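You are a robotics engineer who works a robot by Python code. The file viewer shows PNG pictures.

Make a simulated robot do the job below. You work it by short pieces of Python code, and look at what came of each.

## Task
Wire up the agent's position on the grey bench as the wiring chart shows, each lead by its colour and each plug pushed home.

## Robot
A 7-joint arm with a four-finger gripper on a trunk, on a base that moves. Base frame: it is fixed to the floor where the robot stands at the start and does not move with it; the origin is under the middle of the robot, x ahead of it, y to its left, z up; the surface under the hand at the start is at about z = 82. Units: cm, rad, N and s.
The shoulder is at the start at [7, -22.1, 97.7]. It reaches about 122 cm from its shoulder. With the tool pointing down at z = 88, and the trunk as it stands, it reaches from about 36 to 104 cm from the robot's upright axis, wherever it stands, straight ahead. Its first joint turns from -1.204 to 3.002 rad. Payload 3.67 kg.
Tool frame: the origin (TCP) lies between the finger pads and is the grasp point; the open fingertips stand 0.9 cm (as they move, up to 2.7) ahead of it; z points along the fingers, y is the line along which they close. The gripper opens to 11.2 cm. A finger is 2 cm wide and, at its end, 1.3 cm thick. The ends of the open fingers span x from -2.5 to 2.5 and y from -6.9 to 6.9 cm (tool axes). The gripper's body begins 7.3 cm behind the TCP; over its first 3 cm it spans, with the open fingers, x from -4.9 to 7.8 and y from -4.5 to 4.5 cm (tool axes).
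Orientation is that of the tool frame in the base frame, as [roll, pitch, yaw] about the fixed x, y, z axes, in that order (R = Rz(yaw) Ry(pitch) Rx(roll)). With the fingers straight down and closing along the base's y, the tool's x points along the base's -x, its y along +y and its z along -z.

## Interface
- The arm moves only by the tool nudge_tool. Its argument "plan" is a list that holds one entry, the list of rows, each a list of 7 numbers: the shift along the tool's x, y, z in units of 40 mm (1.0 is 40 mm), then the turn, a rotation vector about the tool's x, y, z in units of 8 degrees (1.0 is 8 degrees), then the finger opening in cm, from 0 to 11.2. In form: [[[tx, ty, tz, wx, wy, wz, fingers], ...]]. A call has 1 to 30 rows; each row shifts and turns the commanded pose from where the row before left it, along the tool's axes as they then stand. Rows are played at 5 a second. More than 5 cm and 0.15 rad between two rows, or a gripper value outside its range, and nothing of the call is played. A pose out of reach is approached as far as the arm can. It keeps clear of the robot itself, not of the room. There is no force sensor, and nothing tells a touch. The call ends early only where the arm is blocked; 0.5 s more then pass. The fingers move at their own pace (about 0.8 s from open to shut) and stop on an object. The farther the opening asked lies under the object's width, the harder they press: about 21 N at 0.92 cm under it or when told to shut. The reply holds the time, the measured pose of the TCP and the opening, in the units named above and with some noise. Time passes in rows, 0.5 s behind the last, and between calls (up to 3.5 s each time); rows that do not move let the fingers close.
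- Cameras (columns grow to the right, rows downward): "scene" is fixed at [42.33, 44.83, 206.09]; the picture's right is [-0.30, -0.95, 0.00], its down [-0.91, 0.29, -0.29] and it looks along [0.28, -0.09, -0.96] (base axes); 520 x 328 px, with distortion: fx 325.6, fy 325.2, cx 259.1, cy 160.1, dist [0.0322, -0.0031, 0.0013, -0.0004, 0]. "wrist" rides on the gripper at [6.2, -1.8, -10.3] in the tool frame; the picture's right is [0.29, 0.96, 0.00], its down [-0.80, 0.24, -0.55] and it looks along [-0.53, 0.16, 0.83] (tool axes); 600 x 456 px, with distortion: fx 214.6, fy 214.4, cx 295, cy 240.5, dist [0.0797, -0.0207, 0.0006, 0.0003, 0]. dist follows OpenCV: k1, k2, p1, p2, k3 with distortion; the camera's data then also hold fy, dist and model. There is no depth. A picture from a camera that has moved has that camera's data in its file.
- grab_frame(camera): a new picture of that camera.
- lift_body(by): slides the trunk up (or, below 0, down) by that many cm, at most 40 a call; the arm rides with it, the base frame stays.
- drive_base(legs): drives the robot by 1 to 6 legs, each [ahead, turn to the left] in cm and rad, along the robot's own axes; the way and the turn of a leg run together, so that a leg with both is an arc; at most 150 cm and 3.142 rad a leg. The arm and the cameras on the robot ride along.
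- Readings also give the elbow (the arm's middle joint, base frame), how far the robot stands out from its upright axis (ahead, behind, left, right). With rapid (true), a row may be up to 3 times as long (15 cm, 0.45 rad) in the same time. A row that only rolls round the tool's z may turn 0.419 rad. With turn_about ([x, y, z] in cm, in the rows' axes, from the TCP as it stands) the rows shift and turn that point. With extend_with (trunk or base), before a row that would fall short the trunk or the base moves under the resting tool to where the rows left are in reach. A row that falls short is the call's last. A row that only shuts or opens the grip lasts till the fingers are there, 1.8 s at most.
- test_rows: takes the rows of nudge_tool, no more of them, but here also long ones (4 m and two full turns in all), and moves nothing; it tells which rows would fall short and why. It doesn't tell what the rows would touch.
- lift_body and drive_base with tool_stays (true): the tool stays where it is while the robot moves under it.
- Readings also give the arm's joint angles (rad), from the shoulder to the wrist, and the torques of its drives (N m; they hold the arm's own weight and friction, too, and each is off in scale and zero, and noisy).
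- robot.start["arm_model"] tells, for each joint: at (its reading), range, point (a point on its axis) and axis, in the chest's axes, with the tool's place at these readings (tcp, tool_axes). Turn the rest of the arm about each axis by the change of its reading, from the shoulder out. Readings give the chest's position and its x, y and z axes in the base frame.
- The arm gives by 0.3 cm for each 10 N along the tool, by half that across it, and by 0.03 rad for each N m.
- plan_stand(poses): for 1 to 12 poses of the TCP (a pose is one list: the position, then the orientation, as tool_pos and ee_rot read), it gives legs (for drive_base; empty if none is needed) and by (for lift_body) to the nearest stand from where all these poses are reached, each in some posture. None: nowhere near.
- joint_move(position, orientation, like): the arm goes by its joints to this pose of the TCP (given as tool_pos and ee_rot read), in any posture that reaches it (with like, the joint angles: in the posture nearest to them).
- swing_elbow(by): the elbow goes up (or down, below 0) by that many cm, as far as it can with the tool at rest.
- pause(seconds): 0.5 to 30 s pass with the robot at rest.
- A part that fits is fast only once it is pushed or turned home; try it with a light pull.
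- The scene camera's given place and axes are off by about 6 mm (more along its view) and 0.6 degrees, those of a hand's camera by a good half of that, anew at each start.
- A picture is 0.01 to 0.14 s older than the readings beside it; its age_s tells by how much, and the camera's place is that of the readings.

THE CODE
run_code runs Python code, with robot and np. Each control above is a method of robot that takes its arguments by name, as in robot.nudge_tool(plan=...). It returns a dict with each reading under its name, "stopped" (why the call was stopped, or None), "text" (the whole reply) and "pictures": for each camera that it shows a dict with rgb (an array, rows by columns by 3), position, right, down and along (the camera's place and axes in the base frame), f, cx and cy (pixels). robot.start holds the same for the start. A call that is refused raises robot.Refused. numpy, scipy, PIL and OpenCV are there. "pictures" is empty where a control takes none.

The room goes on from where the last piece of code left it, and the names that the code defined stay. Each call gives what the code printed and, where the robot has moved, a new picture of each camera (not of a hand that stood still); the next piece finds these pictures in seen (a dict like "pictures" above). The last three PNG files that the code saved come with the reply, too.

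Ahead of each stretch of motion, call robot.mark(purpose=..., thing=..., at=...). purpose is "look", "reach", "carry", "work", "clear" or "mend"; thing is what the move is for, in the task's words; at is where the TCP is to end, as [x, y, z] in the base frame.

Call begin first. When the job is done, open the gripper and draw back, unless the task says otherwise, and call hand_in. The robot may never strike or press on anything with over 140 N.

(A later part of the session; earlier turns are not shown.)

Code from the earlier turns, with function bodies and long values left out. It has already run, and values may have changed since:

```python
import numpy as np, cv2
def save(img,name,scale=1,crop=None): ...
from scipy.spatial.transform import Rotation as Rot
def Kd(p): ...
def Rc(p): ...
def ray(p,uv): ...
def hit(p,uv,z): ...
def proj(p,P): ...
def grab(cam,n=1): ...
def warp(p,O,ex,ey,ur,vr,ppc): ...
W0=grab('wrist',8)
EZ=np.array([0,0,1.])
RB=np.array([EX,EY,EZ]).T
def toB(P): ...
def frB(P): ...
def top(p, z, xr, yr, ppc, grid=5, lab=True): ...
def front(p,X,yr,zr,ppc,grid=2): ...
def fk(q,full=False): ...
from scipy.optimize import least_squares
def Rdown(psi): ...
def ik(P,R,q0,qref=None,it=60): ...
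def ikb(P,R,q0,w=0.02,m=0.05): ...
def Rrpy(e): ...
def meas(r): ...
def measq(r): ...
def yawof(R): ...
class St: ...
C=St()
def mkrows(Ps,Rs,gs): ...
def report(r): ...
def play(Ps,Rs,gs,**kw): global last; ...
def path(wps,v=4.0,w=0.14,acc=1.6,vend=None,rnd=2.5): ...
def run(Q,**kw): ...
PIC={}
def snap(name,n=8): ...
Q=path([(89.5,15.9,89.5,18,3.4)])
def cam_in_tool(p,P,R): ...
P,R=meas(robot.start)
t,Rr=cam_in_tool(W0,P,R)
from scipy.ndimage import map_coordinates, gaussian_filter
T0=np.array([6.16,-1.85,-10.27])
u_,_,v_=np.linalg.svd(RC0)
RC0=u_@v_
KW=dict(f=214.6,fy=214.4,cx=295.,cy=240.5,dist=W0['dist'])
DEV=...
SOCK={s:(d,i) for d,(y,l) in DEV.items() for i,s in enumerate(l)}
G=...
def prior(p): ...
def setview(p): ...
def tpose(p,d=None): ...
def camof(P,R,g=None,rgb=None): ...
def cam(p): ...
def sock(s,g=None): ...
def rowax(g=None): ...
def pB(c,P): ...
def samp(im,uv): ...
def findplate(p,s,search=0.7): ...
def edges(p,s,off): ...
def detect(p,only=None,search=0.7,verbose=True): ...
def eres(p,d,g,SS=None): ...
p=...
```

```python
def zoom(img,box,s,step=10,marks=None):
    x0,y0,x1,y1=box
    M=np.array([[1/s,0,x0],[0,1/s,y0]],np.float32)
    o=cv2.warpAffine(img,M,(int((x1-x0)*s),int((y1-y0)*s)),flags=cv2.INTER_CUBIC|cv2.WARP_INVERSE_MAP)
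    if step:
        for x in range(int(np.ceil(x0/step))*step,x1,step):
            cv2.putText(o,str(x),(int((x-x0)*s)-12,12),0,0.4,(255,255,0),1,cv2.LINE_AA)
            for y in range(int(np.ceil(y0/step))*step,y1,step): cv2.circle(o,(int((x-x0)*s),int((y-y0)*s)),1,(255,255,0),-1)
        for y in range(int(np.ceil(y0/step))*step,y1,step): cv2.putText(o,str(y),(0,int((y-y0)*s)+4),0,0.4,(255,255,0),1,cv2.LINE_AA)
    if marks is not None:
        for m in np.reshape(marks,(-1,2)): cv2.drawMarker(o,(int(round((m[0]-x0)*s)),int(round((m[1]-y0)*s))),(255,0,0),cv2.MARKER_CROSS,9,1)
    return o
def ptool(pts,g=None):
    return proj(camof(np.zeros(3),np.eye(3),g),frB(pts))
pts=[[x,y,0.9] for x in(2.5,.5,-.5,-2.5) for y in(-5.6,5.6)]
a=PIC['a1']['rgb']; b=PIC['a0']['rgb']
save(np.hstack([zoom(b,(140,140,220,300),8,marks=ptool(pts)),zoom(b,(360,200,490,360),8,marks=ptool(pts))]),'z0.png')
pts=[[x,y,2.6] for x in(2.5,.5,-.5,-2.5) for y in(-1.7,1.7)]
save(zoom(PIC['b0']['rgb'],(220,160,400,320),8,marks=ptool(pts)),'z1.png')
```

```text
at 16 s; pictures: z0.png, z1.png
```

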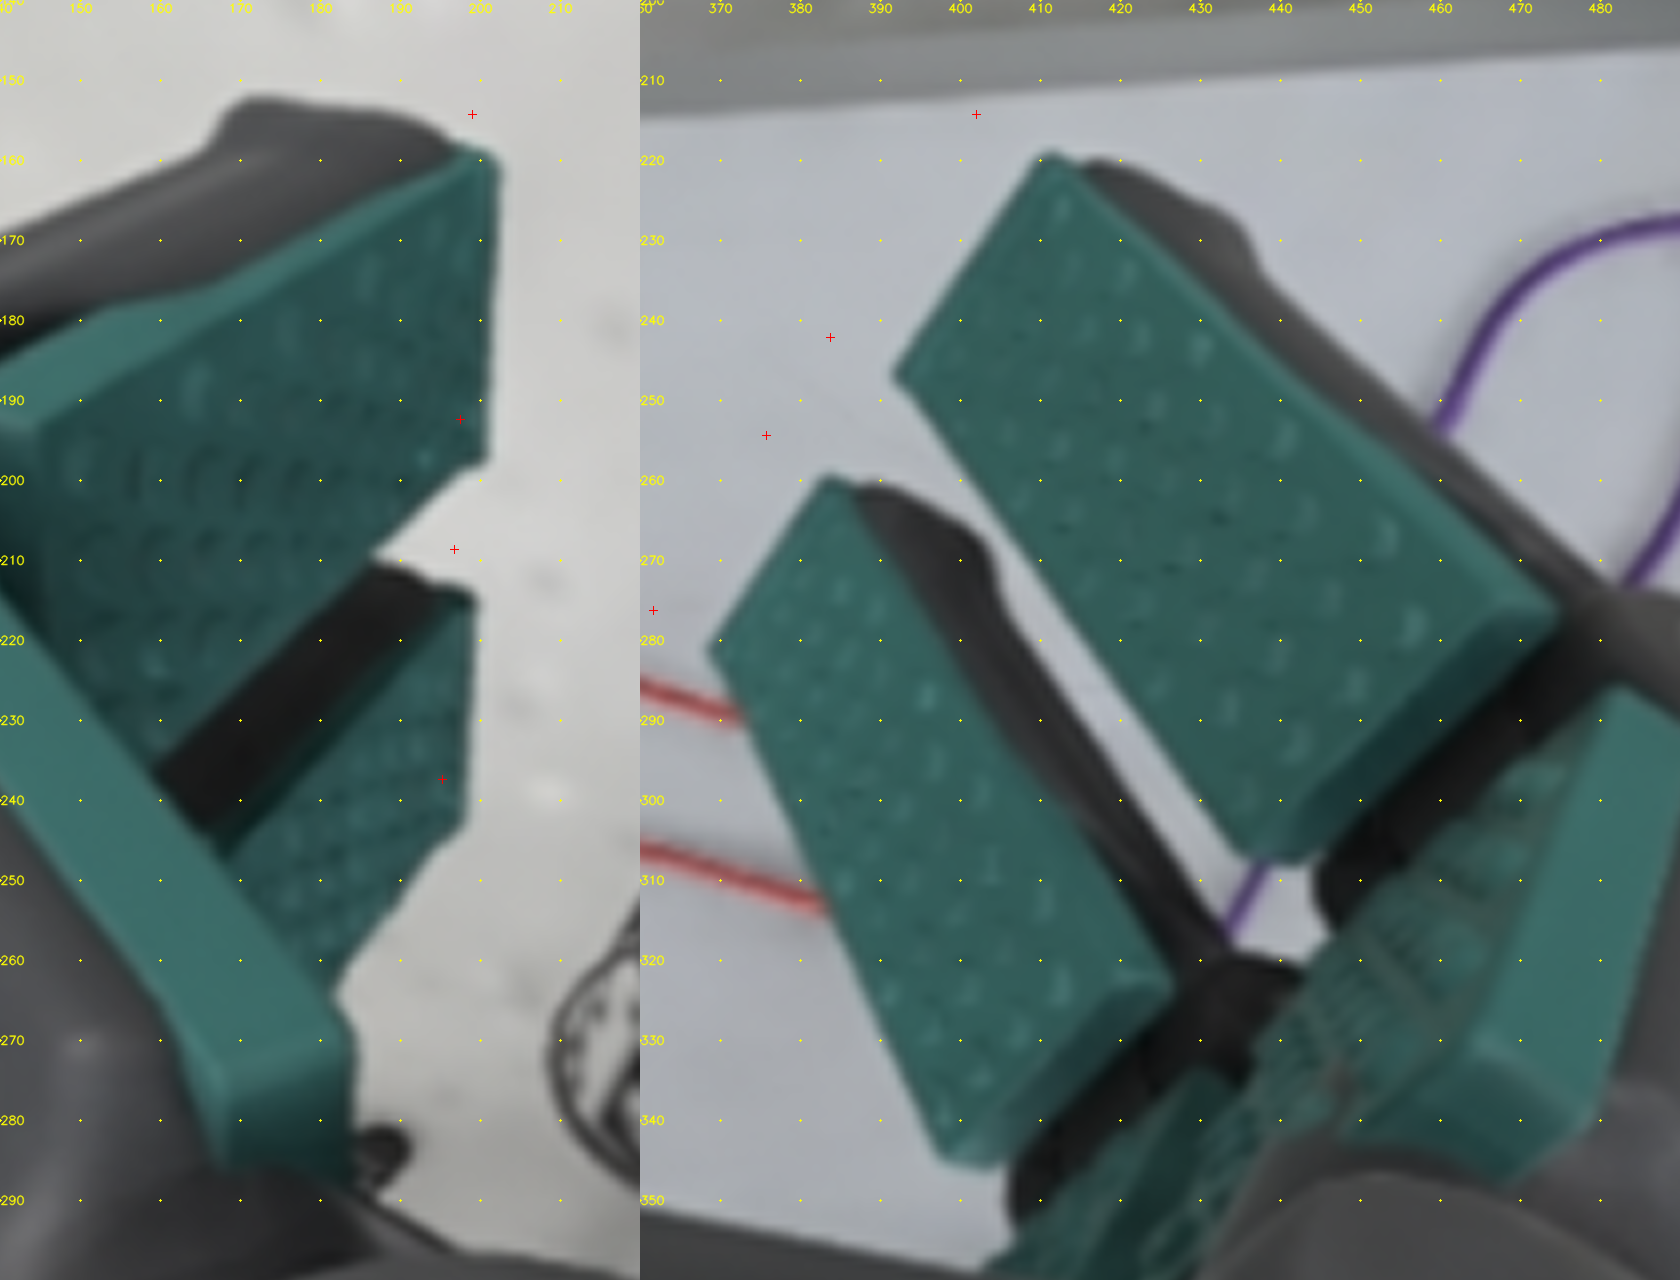

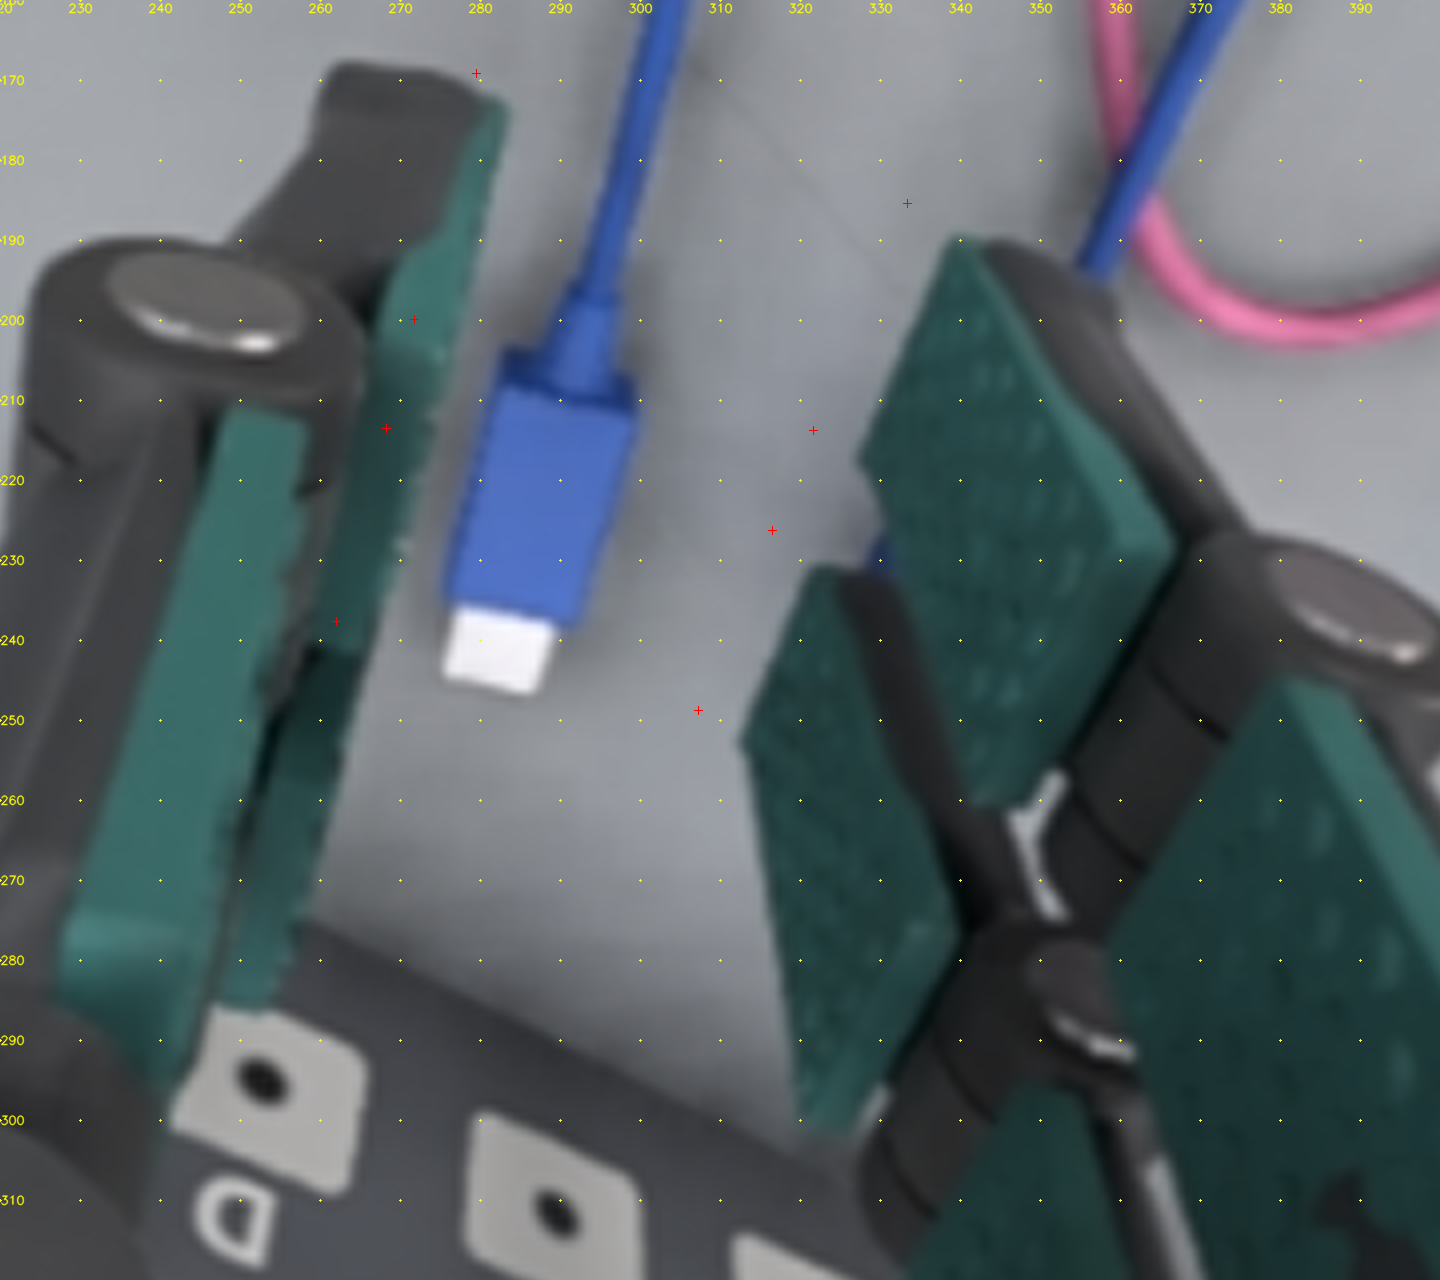

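```python
FING=[(1,-1,0,(202.5,159.5)),(2,-1,0,(201,197.7)),(-2,-1,0,(199.6,214.3)),(-1,-1,0,(198.2,243)),(1,1,0,(410.3,218.7)),(2,1,0,(391.3,246.6)),(-2,1,0,(383,259)),(-1,1,0,(368.2,281.3)),
      (1,-1,1,(283.6,172.8)),(1,1,1,(338.7,189.2)),(2,1,1,(326.8,217.6)),(-2,1,1,(321.6,230.3)),(-1,1,1,(312.3,252.6))]
G['f']=np.array([2.5,0.5,5.6,0.9,1.7,2.6])
def fres(g):
    f=g['f']; pts=[[np.sign(a)*f[abs(a)-1],s*f[2+2*k],f[3+2*k]] for a,s,k,_ in FING]
    return (ptool(pts,g)-np.array([x[3] for x in FING])).ravel()
def gpack(g): return np.r_[g['dt'],g['dr'],g['X0'],g['phi'],g['zs'],g['sp'],g['w'],g['h'],g['bloom'],list(g['Y'].values()),list(g['dX'].values()),g['f']]
def gun(x): return dict(dt=x[:3],dr=x[3:6],X0=x[6],phi=x[7],zs=x[8],sp=x[9],w=x[10],h=x[11],bloom=x[12],Y=dict(zip(DEV,x[13:19])),dX=dict(zip(DEV,x[19:25])),f=x[25:31])
GP=gpack(G).copy(); GS=np.r_[[.3]*3,[.006]*3,2,.03,2,.1,.1,.1,.5,[1]*6,[.03]*6,.04,.04,.04,.05,.05,.3]
PS=np.r_[[.07]*3,[.0012]*3]
def bundle(names=None,sig=0.35,verbose=True):
    global G
    names=names or [k for k in PIC if PIC[k].get('E')]
    x=np.r_[gpack(G),np.concatenate([PIC[k]['d'] for k in names])]; ng=len(GP); sc=np.r_[GS,np.tile(PS,len(names))]
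    def parts(xg,ds):
        g=gun(xg); SS=np.array([sock(s,g) for s in SOCK])
        return [np.r_[(xg-GP)/GS,fres(g)/0.5]]+[np.r_[eres(PIC[k],d,g,SS)/sig,d/PS] for k,d in zip(names,ds)]
    for it in range(6):
        xg=x[:ng]; ds=x[ng:].reshape(-1,6); pr=parts(xg,ds); r=np.concatenate(pr); J=np.zeros((len(r),len(x))); o=np.cumsum([0]+[len(a) for a in pr])
        for j in range(ng):
            e=np.zeros(ng); e[j]=sc[j]*1e-3; J[:,j]=(np.concatenate(parts(xg+e,ds))-r)/1e-3
        for j in range(6):
            e=np.zeros(6); e[j]=PS[j]*1e-3; p2=parts(xg,ds+e)
            for v in range(len(names)): J[o[v+1]:o[v+2],ng+6*v+j]=(p2[v+1]-pr[v+1])/1e-3
        w=np.ones(len(r))
        if it>1:
            for v in range(len(names)): sl=slice(o[v+1],o[v+2]-6); w[sl]=1/(1+(r[sl]/1.5)**2)
        H=J.T@(J*w[:,None]); x=x-sc*np.linalg.solve(H,J.T@(w*r))
    G=gun(x[:ng]); sd=gun((np.sqrt(np.diag(np.linalg.inv(H)))*sc)[:ng])
    for k,d in zip(names,x[ng:].reshape(-1,6)): PIC[k]['d']=d
    if verbose:
        for k in G: print(k, np.round(list(G[k].values()) if isinstance(G[k],dict) else G[k],4),'+-',np.round(list(sd[k].values()) if isinstance(sd[k],dict) else sd[k],4))
        print('finger res',fres(G).std().round(2))
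        for k in names[-8:]: e=eres(PIC[k],PIC[k]['d'],G); print(k,len(e),'med',np.median(abs(e)).round(2),'max',abs(e).max().round(1),PIC[k]['d'][:3].round(2),np.degrees(PIC[k]['d'][3:]).round(2))
bundle()
for k,p in PIC.items(): print(k,end=': '); detect(p,search=0.5)
bundle()
```

```text
dt [-0.0268 -0.248   0.3455] +- [0.0489 0.0217 0.083 ]
dr [0.0024 0.0054 0.0067] +- [0.001  0.0025 0.0012]
X0 99.268 +- 0.0852
phi -0.0101 +- 0.0016
zs 85.1069 +- 0.1081
sp 4.2008 +- 0.0107
w 2.6212 +- 0.0168
h 2.2047 +- 0.0197
bloom 0.1243 +- 0.0486
Y [ 65.7     53.4666  34.1934   5.9869 -14.1281 -30.3   ] +- [1.     0.1303 0.0836 0.0601 0.0777 1.    ]
dX [ 0.     -0.0021  0.0032  0.0018 -0.0029  0.    ] +- [0.03   0.026  0.0201 0.0197 0.0234 0.03  ]
f [2.4897 0.5012 5.6147 0.8885 1.7187 2.6576] +- [0.0186 0.0131 0.0343 0.0487 0.0183 0.0639]
finger res 0.17
a0 70 med 0.07 max 0.4 [-0.02  0.01 -0.02] [-0.01  0.03  0.02]
a1 159 med 0.06 max 0.4 [0.02 0.02 0.02] [ 0.01 -0.01  0.01]
b0 89 med 0.07 max 3.6 [-0.01 -0.02 -0.01] [-0.02 -0.01  0.01]
w0 40 med 0.07 max 0.2 [0.   0.01 0.01] [ 0.01 -0.   -0.01]
a0: VOICE(0.05,-0.00;20) LINE(-0.00,-0.00;20) HEADSET(-0.00,0.05;20) phoDC(0.20,-0.00;10)
a1: rec4(-0.10,-0.00;11) REC(-0.00,-0.00;20) A(0.05,0.05;20) B(0.05,-0.00;19) C(-0.00,-0.00;20) D(0.05,-0.00;20) VOICE(-0.00,-0.00;20) LINE(0.10,-0.00;8) terDC(-0.00,-0.00;20)
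b0: B(0.05,0.05;15) C(0.05,-0.00;20) D(0.20,0.05;14) LINE(-0.00,-0.00;20) HEADSET(-0.00,-0.00;20)
w0: PC(0.05,-0.00;20) terDC(0.05,-0.00;20)
dt [-0.0261 -0.248   0.346 ] +- [0.0489 0.0217 0.083 ]
dr [0.0024 0.0054 0.0067] +- [0.001  0.0025 0.0012]
X0 99.27 +- 0.0852
phi -0.0102 +- 0.0016
zs 85.1072 +- 0.1081
sp 4.2011 +- 0.0107
w 2.6214 +- 0.0168
h 2.2037 +- 0.0198
bloom 0.1246 +- 0.0486
Y [ 65.7     53.4728  34.1951   5.9865 -14.1276 -30.3   ] +- [1.     0.1304 0.0837 0.0601 0.0778 1.    ]
dX [ 0.     -0.0039  0.0032  0.0033 -0.0025  0.    ] +- [0.03   0.026  0.0201 0.0197 0.0234 0.03  ]
f [2.4897 0.5012 5.6146 0.8885 1.7187 2.6573] +- [0.0186 0.0131 0.0343 0.0487 0.0183 0.0639]
finger res 0.17
a0 70 med 0.07 max 0.5 [-0.02  0.01 -0.02] [-0.01  0.03  0.02]
a1 158 med 0.05 max 0.3 [0.02 0.02 0.02] [ 0.01 -0.01  0.01]
b0 89 med 0.06 max 3.5 [-0.01 -0.02 -0.  ] [-0.02 -0.01  0.01]
w0 40 med 0.07 max 0.2 [0.   0.01 0.  ] [ 0.01 -0.   -0.01]
at 16 s; pictures: none, as the robot has not moved
```

```python
from scipy.spatial import ConvexHull
DIM={'rj':dict(kind='box',L=2.8,W=1.5,H=1.2,l=1.2,w=1.17,h=0.8),
     'usb':dict(kind='box',L=2.8,W=1.6,H=0.8,l=1.2,w=1.2,h=0.45),
     'dc':dict(kind='cyl',L=3.0,W=1.3,H=1.3,l=0.95,w=0.55,h=0.55),
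     'jack':dict(kind='cyl',L=3.0,W=1.2,H=1.2,l=1.4,w=0.35,h=0.35)}
def parts(D):
    def box(x0,x1,w,h): return np.array([[x,y,z] for x in(x0,x1) for y in(-w/2,w/2) for z in(-h/2,h/2)])
    def cyl(x0,x1,d0,d1,n=24): a=np.arange(n)*2*np.pi/n; return np.vstack([np.c_[np.full(n,x),d/2*np.cos(a),d/2*np.sin(a)] for x,d in((x0,d0),(x1,d1))])
    if D['kind']=='box': b=box(-D['L'],0,D['W'],D['H']); n=box(0,D['l'],D['w'],D['h'])
    else: b=cyl(-D['L'],0,D['W'],D['W']); n=cyl(0,D['l'],D['w'],D['w'])
    return b,n,cyl(-D['L']-1.2,-D['L'],0.6,0.85)
def Rplug(x): return Rot.from_euler('xyz',[x[5],-x[4],x[3]]).as_matrix()   # x: X,Y,Z,yaw,pitch(nose up),roll
def contour(c,x,D,step=1.6):
    R=Rplug(x); pp=parts(D); uv=[pB(c,q@R.T+x[:3]) for q in pp]; hs=[ConvexHull(u).vertices for u in uv]; out=[]
    behind=(toB(c['position'])-x[:3])@R[:,0]<0
    for k in(0,1):
        h=hs[k]
        for i,j in zip(h,np.roll(h,-1)):
            d=uv[k][j]-uv[k][i]; Ln=np.linalg.norm(d); nrm=np.array([d[1],-d[0]])/max(Ln,1e-9); m=max(1,int(Ln/step))
            for t in (np.arange(m)+.5)/m:
                if D['kind']=='box' and min(t,1-t)*Ln<1.0: continue
                q=uv[k][i]+t*d; ok=True
                for o in ((2,) if behind else (1,2)) if k==0 else ((0,) if behind else ()):
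                    if cv2.pointPolygonTest(uv[o][hs[o]].astype(np.float32),(float(q[0]),float(q[1])),True)>-1.2: ok=False
                if ok: out.append((k,i,j,t,q,nrm))
    return out
def isfinger(col): return col[1]>col[0]+18 and abs(col[1]-col[2])<14
def assoc(c,x,D,rng,mask=None):
    rgb=c['rgb'].astype(np.float32); ds=np.arange(-rng-2,rng+2.01,0.25); res=[]
    for k,i,j,t,q,n in contour(c,x,D):
        if not(3<q[0]<rgb.shape[1]-4 and 3<q[1]<rgb.shape[0]-4): continue
        if mask is not None and mask[int(q[1]+.5),int(q[0]+.5)]: continue
        uv=(q+ds[:,None]*n).astype(np.float32); col=cv2.remap(rgb,uv[None,:,0],uv[None,:,1],cv2.INTER_CUBIC)[0]
        g=np.linalg.norm(col[6:]-col[:-6],axis=1); dd=ds[3:-3]; sc=g*np.exp(-.5*(dd/(rng*1.2))**2)*(abs(dd)<=rng); m=sc.argmax()
        if g[m]<14 or m<3 or m>len(g)-4: continue
        m=m-2+g[m-2:m+3].argmax()
        if m<1 or m>len(g)-2: continue
        den=g[m-1]-2*g[m]+g[m+1]
        if den>=0: continue
        e=dd[m]+0.25*np.clip(0.5*(g[m-1]-g[m+1])/den,-1,1)
        res.append((k,i,j,t,q+e*n,n))
    return res
def pres(c,x,D,A):
    if not A: return np.zeros(0)
    R=Rplug(x); pp=parts(D); pts=np.array([pp[k][i] for k,i,j,t,_,_ in A]+[pp[k][j] for k,i,j,t,_,_ in A])
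    uv=pB(c,pts@R.T+x[:3]); n=len(A); t=np.array([a[3] for a in A])[:,None]
    return ((uv[:n]*(1-t)+uv[n:]*t-np.array([a[4] for a in A]))*np.array([a[5] for a in A])).sum(1)
def fitplug(cs,x0,D,sx,free={},masks=None,rngs=(4,3,2,1.5,1.2)):
    x0=np.array(x0,float); sx=np.array(sx,float); ks=list(free); v0=np.r_[x0,[D[k] for k in ks]]; sv=np.r_[sx,[free[k] for k in ks]]; z=np.zeros(len(v0))
    un=lambda z:((v0+z*sv)[:6],dict(D,**dict(zip(ks,(v0+z*sv)[6:]))))
    for rng in rngs:
        x,Dd=un(z); As=[assoc(c,x,Dd,rng,None if masks is None else masks[i]) for i,c in enumerate(cs)]
        def f(z):
            x,Dd=un(z); e=np.concatenate([pres(c,x,Dd,A) for c,A in zip(cs,As)]); s=max(.35,rng/4)
            return np.r_[np.sign(e)*np.sqrt(np.log1p((e/s)**2))*s/0.4,z]
        z=least_squares(f,z).x
    x,Dd=un(z); e=np.concatenate([pres(c,x,Dd,A) for c,A in zip(cs,As)])
    return x,Dd,(len(e),round(float(np.median(abs(e))),2)),As
def overlay(c,x,D,A=None,s=8,pad=22,extra=None,size=None):
    R=Rplug(x); uv=[pB(c,q@R.T+x[:3]) for q in parts(D)]; al=np.vstack(uv[:2]); ctr=(al.min(0)+al.max(0))/2
    hw=size or int(np.ptp(al,axis=0).max()/2+pad); x0,y0=int(ctr[0]-hw),int(ctr[1]-hw)
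    s=s if size else 480/(2*hw)
    o=zoom(c['rgb'],(x0,y0,x0+2*hw,y0+2*hw),s,step=0); 
    for u in uv[:2]: cv2.polylines(o,[((u[ConvexHull(u).vertices]-[x0,y0])*s*16).astype(np.int32)],True,(255,0,255),1,cv2.LINE_AA,4)
    for a in A or []: cv2.circle(o,tuple(int(v) for v in (a[4]-[x0,y0])*s),1,(255,255,0),-1)
    for e in extra or []: cv2.polylines(o,[((pB(c,e)-[x0,y0])*s*16).astype(np.int32)],False,(0,255,0),1,cv2.LINE_AA,4)
    return o if size else cv2.resize(o,(480,480))
def fmt(x): return 'X %.2f Y %.2f Z %.2f yaw %.1f pitch %.1f roll %.1f'%(*x[:3],*np.degrees(x[3:]))
def hitB(c,uv,z): return toB(hit(c,uv,z))
cb=cam(PIC['b0']); ca=cam(PIC['a1'])
a=hitB(cb,(284,237),83.5); b=hitB(cb,(291,209.5),83.5); print(a,b,np.linalg.norm(a-b))
x0=[a[0],a[1],82.9,np.arctan2(*(a-b)[1::-1]),0,0]
x,D,q,As=fitplug([cb,ca],x0,DIM['rj'],[.5,.5,.5,.1,.005,.005],dict(L=.3,W=.2,H=.2,l=.2,w=.1,h=.05)); print(fmt(x),D,q); xb=x
save(np.hstack([overlay(cb,x,D,As[0]),overlay(ca,x,D,As[1],pad=8)]),'o0.png')
save(np.hstack([front(cb,sock('LINE')[0],(-1,9),(81,88),70,grid=1),front(cb,sock('C')[0],(17,27),(81,88),70,grid=1)]),'f0.png')
```

```text
[92.98404511 16.78792979 83.5       ] [90.44331026 15.83369536 83.5       ] 2.714018590906093
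X 92.89 Y 16.76 Z 83.02 yaw 18.5 pitch -0.0 roll -0.0 {'kind': 'box', 'L': np.float64(2.535717770050172), 'W': np.float64(1.341286537974968), 'H': np.float64(1.250211545938233), 'l': np.float64(1.116182800510185), 'w': np.float64(1.0644228715179649), 'h': np.float64(0.7864529218390732)} (73, 0.24)
at 16 s; pictures: o0.png, f0.png
```

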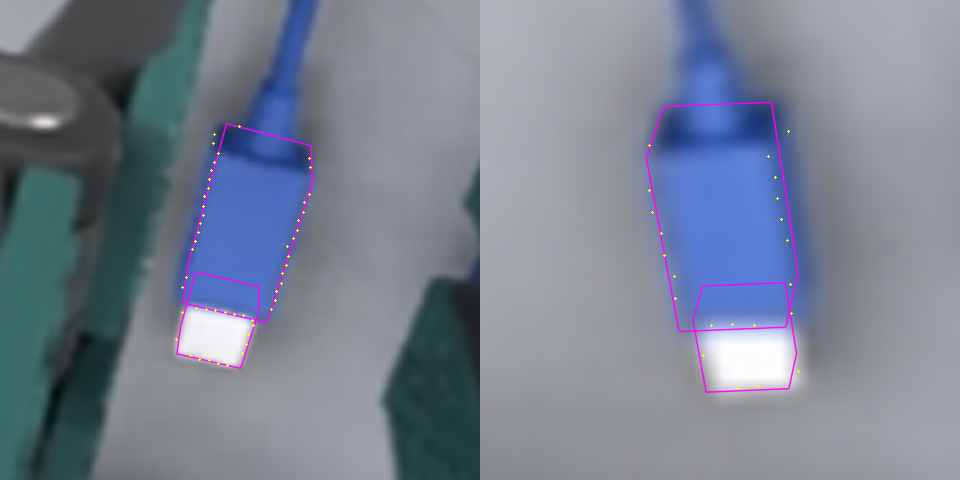

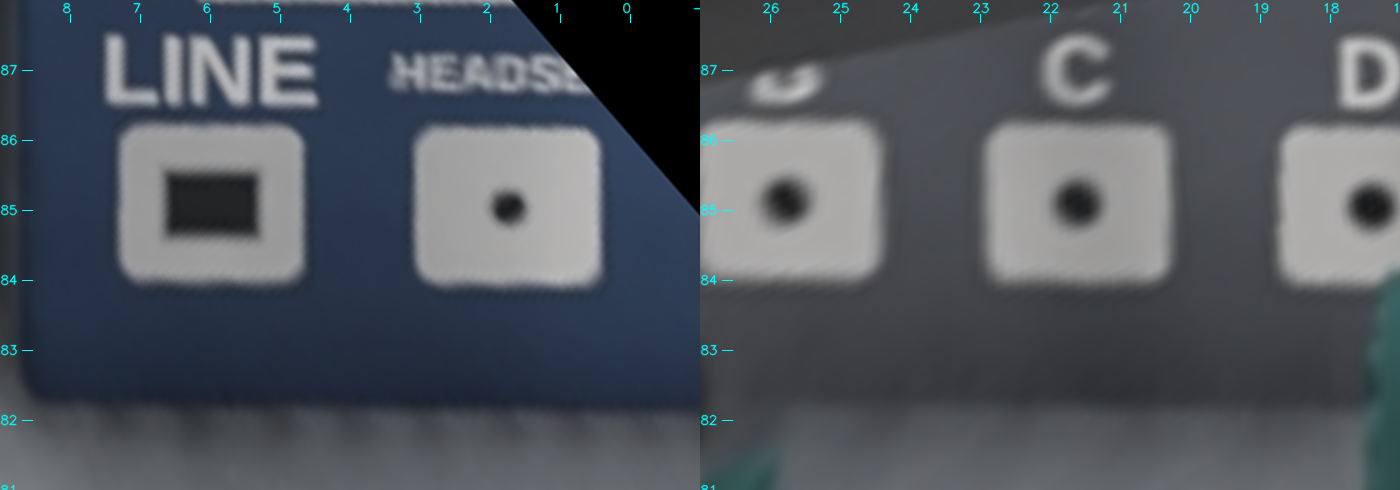

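```python
save(np.hstack([zoom(PIC['w0']['rgb'],(455,85,520,135),11,step=5),zoom(PIC['a1']['rgb'],(295,25,365,75),11,step=5)]),'z0.png')
save(np.hstack([zoom(PIC['w0']['rgb'],(470,195,545,245),11,step=5),zoom(PIC['a1']['rgb'],(440,62,480,112),11,step=5)]),'z1.png')
```

```text
at 16 s; pictures: z0.png, z1.png
```

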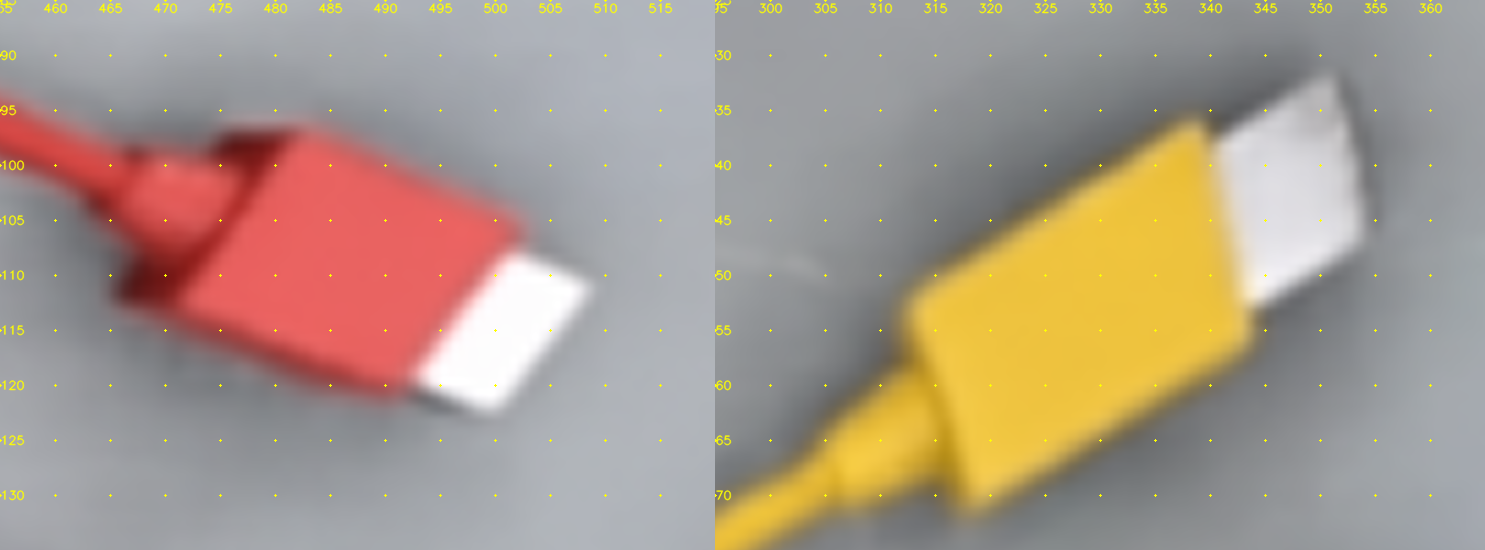

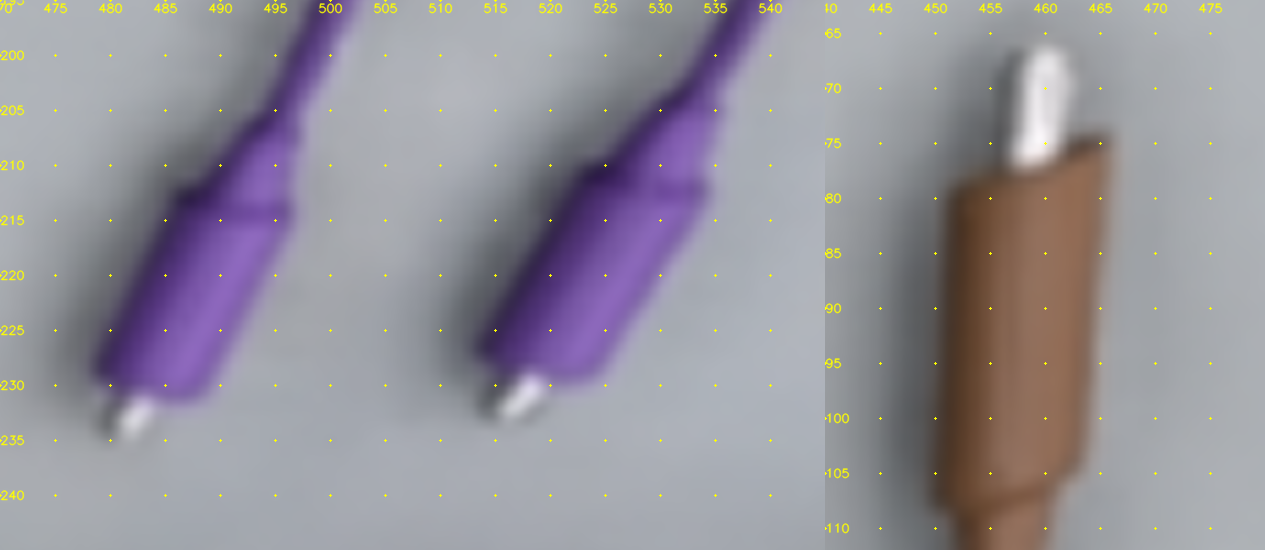

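```python
ZB=82.11
# (part, sx(0 rear/1 front), sy, sz, pixel); sy=+1 is the plug's left seen from above looking along its nose
obs={'b0':[('b',0,-1,1,(282.2,208.3)),('b',0,1,1,(299.7,211.8)),('b',1,-1,1,(275.3,235.3)),('b',1,1,1,(292.2,238.8)),('b',0,-1,-1,(282.8,203.6)),('b',0,1,-1,(299,207.3)),('n',1,-1,1,(275.3,244.6)),('n',1,1,1,(287,246.9))],
'w0':[('b',0,1,1,(482.4,96.2)),('b',0,-1,1,(470.8,112.6)),('b',1,1,1,(503.3,105.3)),('b',1,-1,1,(491.4,121.6)),('b',0,1,-1,(475.3,96.6)),('b',0,-1,-1,(464.8,112.2)),('n',1,1,1,(509.2,110.6)),('n',1,-1,1,(499.9,122.8))],
'a1':[('b',0,1,1,(311.9,52)),('b',0,-1,1,(317.8,72.3)),('b',1,1,1,(339,35.2)),('b',1,-1,1,(344.2,56.2)),('n',1,1,1,(351.1,31.1)),('n',1,-1,1,(354.3,47.1))]}
cs={k:cam(PIC[k]) for k in obs}; z0=[2.6,1.45,1.2,1.15,1.17,0.8]
for k,o in obs.items():
    a=hitB(cs[k],np.mean([o[2][4],o[3][4]],0),83.3); b=hitB(cs[k],np.mean([o[0][4],o[1][4]],0),83.3); z0+=[a[0],a[1],np.arctan2(*(a-b)[1::-1])]
def f(z):
    L,W,H,l,w,h=z[:6]; e=[(h-.8)/.05*.3]
    for i,(k,o) in enumerate(obs.items()):
        x=np.r_[z[6+3*i:8+3*i],ZB+H/2,z[8+3*i],0,0]
        pts=np.array([[(sx-1)*L,sy*W/2,sz*H/2] if p=='b' else [l,sy*w/2,sz*h/2] for p,sx,sy,sz,_ in o])
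        e+=list((pB(cs[k],pts@Rplug(x).T+x[:3])-np.array([q[4] for q in o])).ravel())
    return np.array(e)
s=least_squares(f,z0); print(s.x.round(3),s.fun.std()); print(s.fun.round(1))
a=hitB(cs['a1'],(458.7,76.8),82.7); b=hitB(cs['a1'],(456.5,106.5),82.7)
x,D,q,As=fitplug([cs['a1']],[a[0],a[1],ZB+.62,np.arctan2(*(a-b)[1::-1]),0,0],DIM['dc'],[.3,.3,.01,.1,.005,.005],dict(L=.3,W=.2,l=.2,w=.1)); print(fmt(x),D,q)
o1=overlay(cs['a1'],x,D,As[0],pad=8)
a=hitB(cs['w0'],(484,229.5),82.7); b=hitB(cs['w0'],(491.5,213),82.7)
x,D,q,As=fitplug([cs['w0']],[a[0],a[1],ZB+.62,np.arctan2(*(a-b)[1::-1]),0,0],D,[.3,.3,.01,.1,.005,.005],dict(L=.3,W=.2)); print(fmt(x),D,q)
save(np.hstack([o1,overlay(cs['w0'],x,D,As[0],pad=8)]),'o0.png')
```

```text
[  2.748   1.552   0.996   1.097   1.18    0.762  93.231  16.898   0.35
  75.428 -25.838   1.164  67.815  20.482   2.276] 0.3106225939292533
[-0.2 -0.4 -0.3  0.2  0.4 -0.1  0.1 -0.1  0.1 -0.5 -0.5  0.7 -0.2 -0.3
  0.2  0.4  0.5 -0.2  0.1 -0.1  0.2  0.   0.1 -0.1 -0.3  0.4 -0.3 -0.
  0.1 -0.   0.2  0.  -0.2  0.4  0.5  0.1 -0.8  0.2  0.4 -0.2 -0.4 -0.3
  0.2 -0.2 -0.1]
X 66.89 Y 33.10 Z 82.73 yaw -145.0 pitch 0.0 roll 0.0 {'kind': 'cyl', 'L': np.float64(2.694085075214983), 'W': np.float64(1.2052575602406028), 'H': 1.3, 'l': np.float64(0.7814645427259467), 'w': np.float64(0.35909879295086156), 'h': 0.55} (81, 0.19)
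X 90.88 Y -21.08 Z 82.73 yaw 0.2 pitch -0.1 roll 0.0 {'kind': 'cyl', 'L': np.float64(2.5710794995227055), 'W': np.float64(1.2216842991300632), 'H': 1.3, 'l': np.float64(0.7814645427259467), 'w': np.float64(0.35909879295086156), 'h': 0.55} (49, 0.12)
at 16 s; pictures: o0.png
```

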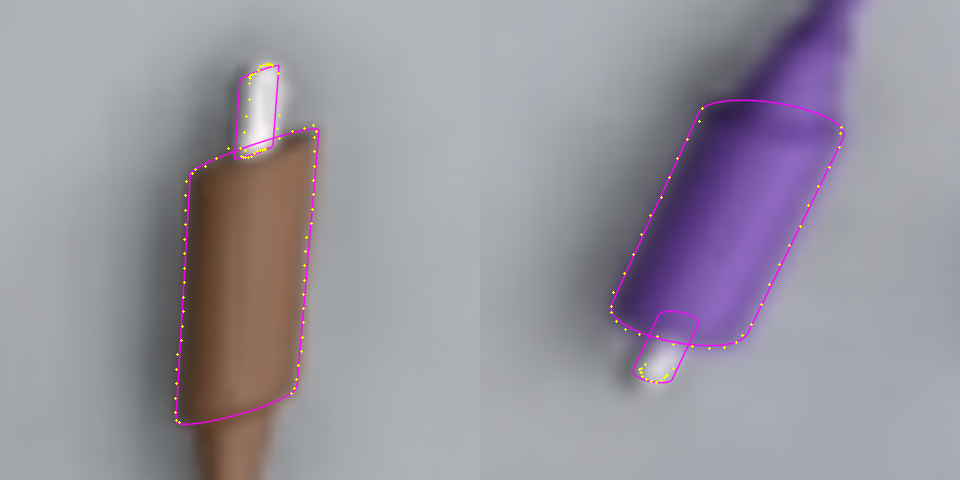

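```python
DIM['rj']=dict(kind='box',L=2.7,W=1.5,H=1.05,l=1.1,w=1.17,h=0.8)
DIM['dc']=dict(kind='cyl',L=2.7,W=1.2,H=1.2,l=0.9,w=0.55,h=0.55)
x,D,q,As=fitplug([cb],[93.2,16.9,ZB+.525,0.34,0,0],DIM['rj'],[.3,.3,.01,.1,.005,.005],rngs=(2,1.5,1.2)); print(fmt(x),q); xb=x
save(overlay(cb,x,D,As[0],pad=10),'o0.png')
def solveview(p,sig=0.35):
    if not p.get('E'): return
    SS=np.array([sock(s) for s in SOCK])
    def f(z):
        e=eres(p,z*PS,G,SS)/sig; return np.r_[np.sign(e)*1.5*np.sqrt(np.log1p((e/1.5)**2)),z]
    p['d']=least_squares(f,p['d']/PS).x*PS
def setbias(p):
    P,R=tpose(p); C.b=P-p['P']; C.br=np.degrees(Rot.from_matrix(R@p['R'].T).as_rotvec())
    print('actual',P.round(2),'bias',C.b.round(2),'rot',C.br.round(2))
setbias(PIC['b0'])
```

```text
X 93.16 Y 16.91 Z 82.63 yaw 19.9 pitch -0.0 roll 0.1 (53, 0.32)
actual [89.28 15.78 89.47] bias [-0.22 -0.12 -0.03] rot [ 0.08  0.02 -0.1 ]
at 16 s; pictures: o0.png
```

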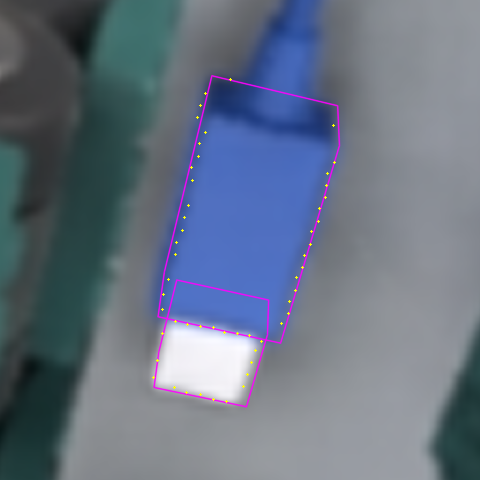

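```python
OFF=2.95; ZG=ZB+2.7+0.13
def gpose(x,off=OFF,z=None):
    return np.r_[x[0]-off*np.cos(x[3]),x[1]-off*np.sin(x[3]),ZG if z is None else z]
def look(name,n=10,search=0.5):
    p=snap(name,n); setview(p); detect(p,search=search); solveview(p); setbias(p); return p
g=gpose(xb)-C.b
r=run(path([(g[0],g[1],87.3,19.6,3.0),(*g,19.6,3.0)],v=2.0,acc=1.0,vend=0.5,rnd=1))
p=look('b1'); c=cam(p)
x,D,q,As=fitplug([c],xb,DIM['rj'],[.3,.3,.01,.1,.005,.005],rngs=(2,1.5,1.2)); print(fmt(x),q)
save(np.hstack([overlay(c,x,D,As[0],pad=14),overlay(c,x,D,None,s=480/200,size=100)]),'o0.png')
```

```text
t 17.3 stop None | cmd [90.6  16.02 84.97] yaw 19.6 | meas-cmd [-0.13  0.08  0.04] fk-cmd [-0.1  -0.15 -0.01] rot(deg) [-0.09  0.15  0.12] g 3.01
    q [2.457, 0.197, 0.017, 1.876, -0.295, -0.597, -0.218] tau [37.62, -3.53, -0.71, -13.17, 0.02, -0.63, 0.08] chest z 107.72
LINE(-0.00,-0.00;20)
actual [90.52 15.99 85.01] bias [-0.08 -0.03  0.04] rot [-0.07  0.11  0.12]
X 93.13 Y 16.86 Z 82.63 yaw 21.6 pitch -0.2 roll -0.1 (70, 0.35)
at 17 s; pictures: scene, wrist, o0.png
```

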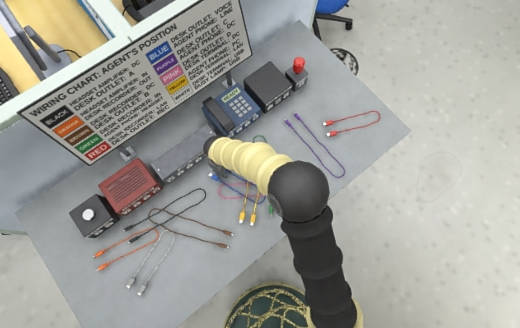

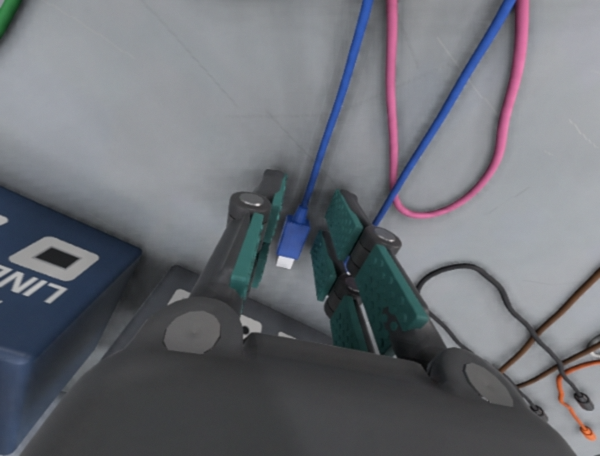

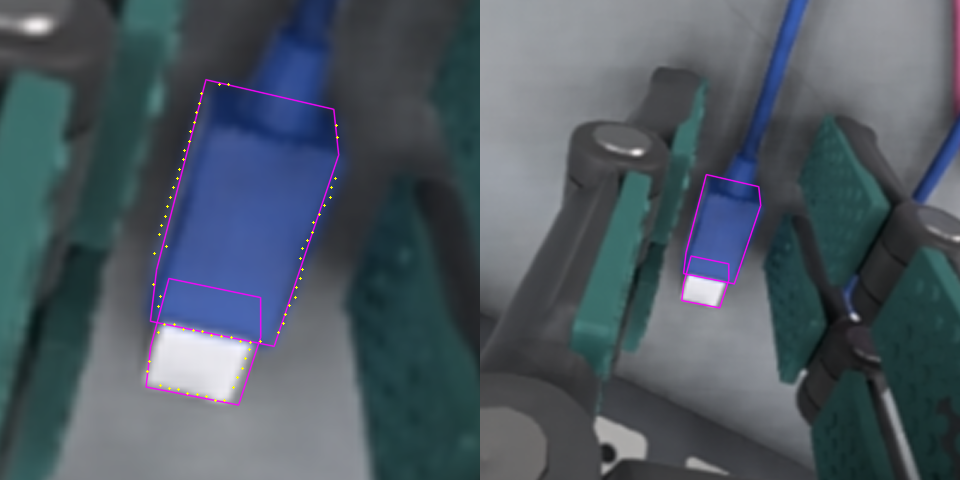

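```python
g=C.P+np.array([-0.17*np.cos(.34),-0.17*np.sin(.34),-0.04])
r=run([(*g,19.6,3.0),(*g,19.6,0.4)])
p=look('b2'); c=cam(p)
save(zoom(p['rgb'],(225,165,365,315),7),'z0.png')
```

```text
t 17.9 stop None | cmd [90.44 15.96 84.93] yaw 19.6 | meas-cmd [-0.02 -0.04  0.11] fk-cmd [ 0.   -0.06  0.16] rot(deg) [-0.05  0.04  0.12] g 1.61
    q [2.461, 0.199, 0.017, 1.88, -0.295, -0.593, -0.22] tau [36.79, -4.07, -0.79, -12.07, 0.02, -0.9, 0.15] chest z 107.72
LINE(-0.00,0.10;20)
actual [90.37 15.88 85.  ] bias [-0.07 -0.08  0.07] rot [0.04 0.02 0.13]
at 18 s; pictures: scene, wrist, z0.png
```

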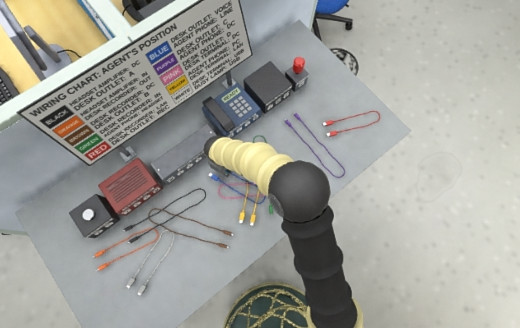

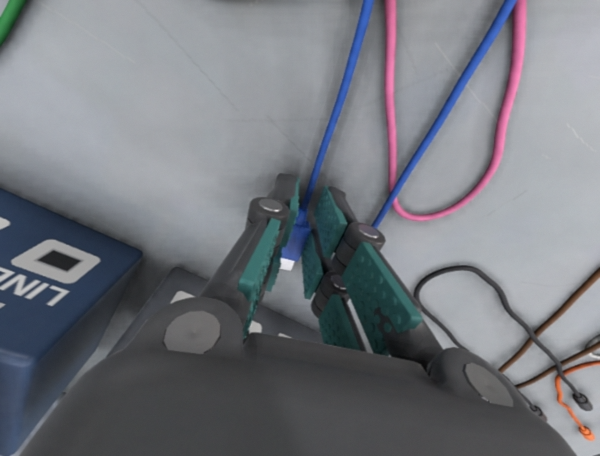

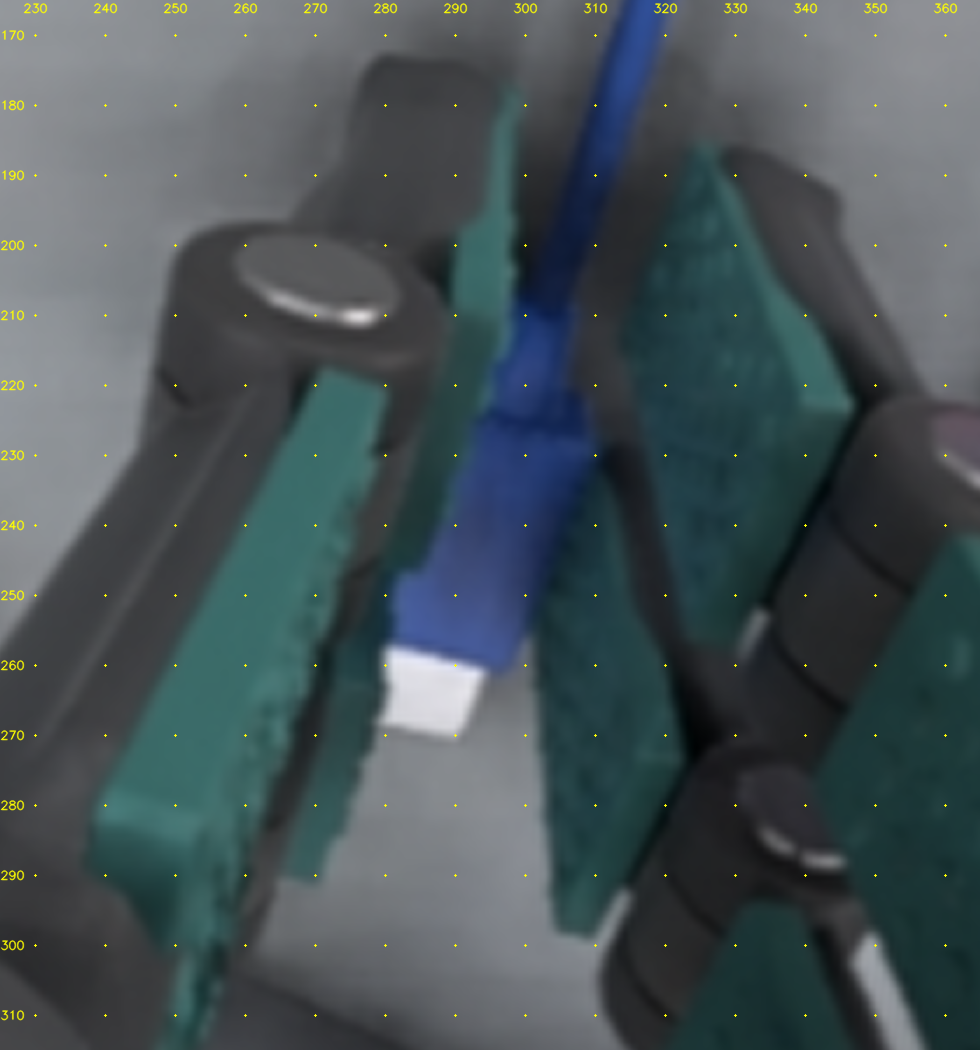

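```python
PHI=np.degrees(G['phi'])
def pre(s,D,gap=0.8,off=OFF,dz=None):
    S=sock(s); ex,ey=rowax(); dz=(ZG-ZB-D['H']/2) if dz is None else dz
    return S-ex*(gap+D['l']+off)+EZ*dz
t=pre('LINE',DIM['rj'],dz=2.37)-C.b
robot.mark(purpose='carry',thing='blue lead, first plug to phone LINE',at=[float(v) for v in frB(pre('LINE',DIM['rj'],gap=-1.1))])
Q=path([(C.P[0],C.P[1],87.8,19.6),(t[0]-1.2,t[1],t[2],PHI),(*t,PHI)],v=3.0,acc=1.0,vend=0.5,rnd=[2,1.2])
Q=np.vstack([np.r_[C.P,C.yaw,C.g],Q])
r=run(Q)
p=look('b3'); c=cam(p)
save(zoom(p['rgb'],(225,185,365,335),7),'z0.png')
```

```text
t 19.9 stop None | cmd [94.38  6.12 87.4 ] yaw -0.6 | meas-cmd [-0.07 -0.05  0.02] fk-cmd [-0.05 -0.17 -0.05] rot(deg) [-0.02  0.    0.02] g 1.61
    q [2.443, 0.25, -0.103, 1.724, -0.192, -0.702, -0.091] tau [39.67, -8.23, -1.22, -14.29, 0.01, -0.66, 0.19] chest z 107.72
REC(0.20,-0.10;12) A(0.20,-0.05;20) B(0.15,-0.05;20) C(0.15,-0.05;20) D(0.15,-0.05;10) HEADSET(-0.00,-0.05;9) phoDC(-0.00,-0.05;20) PC(-0.05,-0.05;20)
actual [94.36  5.97 87.42] bias [-0.02 -0.15  0.01] rot [-0.03 -0.   -0.04]
at 20 s; pictures: scene, wrist, z0.png
```

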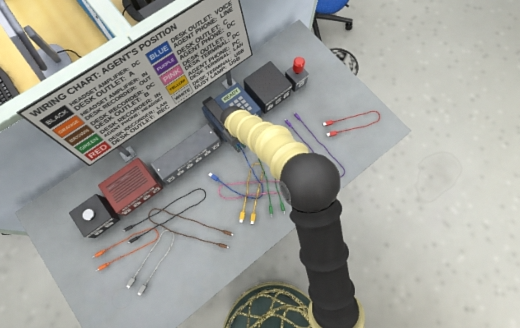

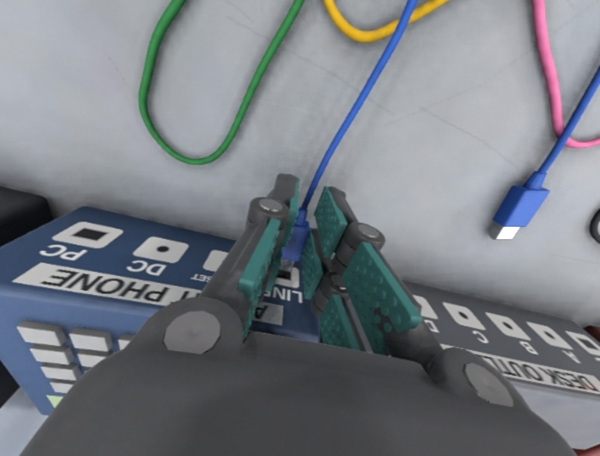

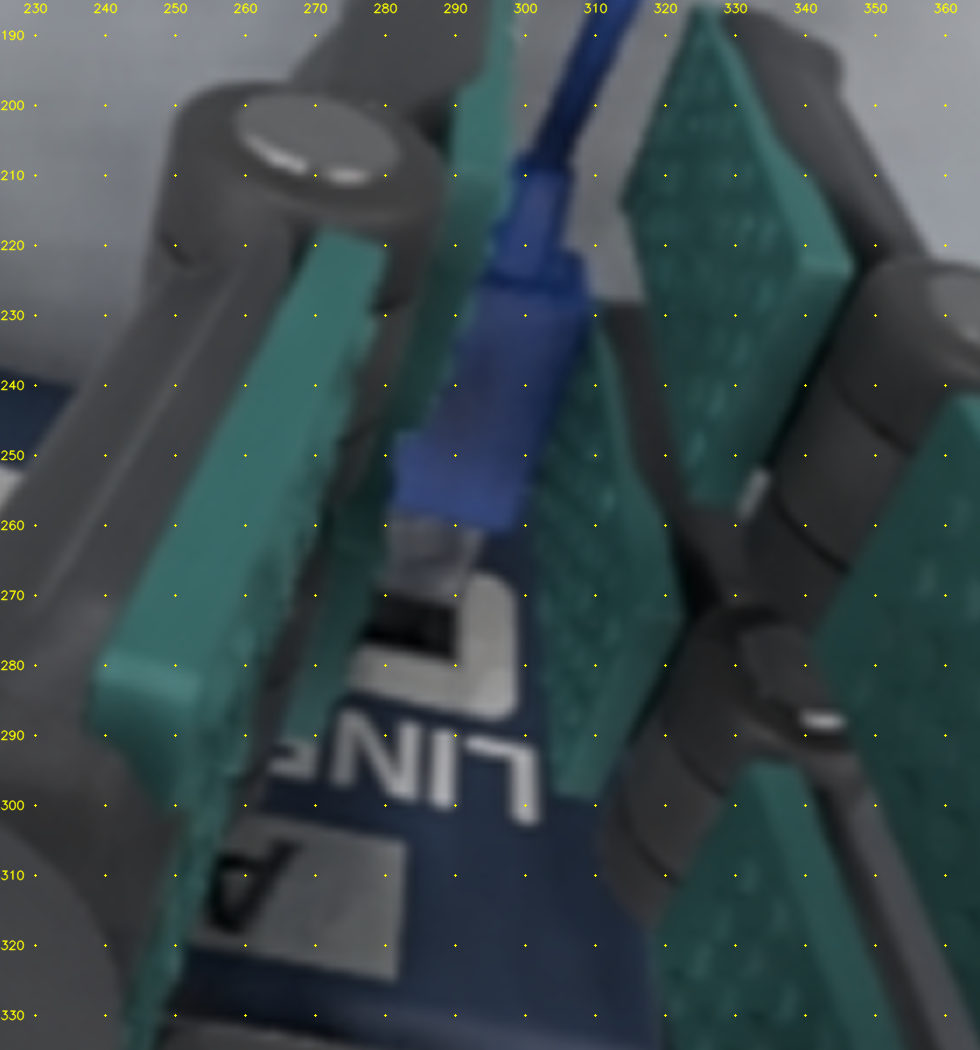

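```python
bundle()
setbias(PIC['b3']); setbias(PIC['b2']); setbias(PIC['b1'])
save(np.hstack([zoom(PIC['b3']['rgb'],(485,165,560,245),9,step=5),zoom(PIC['b1']['rgb'],(268,200,320,280),9,step=5)]),'z0.png')
```

```text
dt [-0.0248 -0.2471  0.3516] +- [0.0455 0.0193 0.0822]
dr [0.0024 0.005  0.0067] +- [0.0008 0.002  0.0011]
X0 99.2597 +- 0.0683
phi -0.01 +- 0.0014
zs 85.1202 +- 0.0972
sp 4.1986 +- 0.0098
w 2.6188 +- 0.0121
h 2.2152 +- 0.0132
bloom 0.1133 +- 0.0373
Y [ 65.7     53.4387  34.1762   5.9821 -14.1254 -30.3   ] +- [1.     0.1148 0.0688 0.0421 0.0636 1.    ]
dX [ 0.     -0.003   0.0042  0.0028 -0.004   0.    ] +- [0.03   0.0258 0.0192 0.019  0.0225 0.03  ]
f [2.4891 0.5011 5.6127 0.8884 1.718  2.6554] +- [0.0185 0.0131 0.034  0.0487 0.0183 0.0636]
finger res 0.17
a0 70 med 0.08 max 0.5 [-0.02  0.01 -0.02] [-0.01  0.03  0.02]
a1 158 med 0.06 max 0.3 [0.02 0.01 0.02] [ 0.   -0.    0.01]
b0 89 med 0.06 max 3.5 [-0.01 -0.03  0.01] [-0.02 -0.    0.02]
w0 40 med 0.08 max 0.2 [-0.    0.01  0.01] [ 0.01 -0.   -0.  ]
b1 20 med 0.07 max 0.2 [-0.   -0.01  0.02] [ 0.   -0.01 -0.01]
b2 20 med 0.07 max 0.2 [-0.04  0.02 -0.05] [ 0.01  0.   -0.01]
b3 131 med 0.04 max 0.2 [ 0.06 -0.01  0.02] [-0.01 -0.01 -0.  ]
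actual [94.36  5.97 87.43] bias [-0.02 -0.15  0.02] rot [-0.04  0.01 -0.03]
actual [90.36 15.88 85.02] bias [-0.08 -0.09  0.09] rot [0.04 0.03 0.13]
actual [90.51 15.98 85.02] bias [-0.09 -0.04  0.05] rot [-0.07  0.12  0.12]
at 20 s; pictures: z0.png
```

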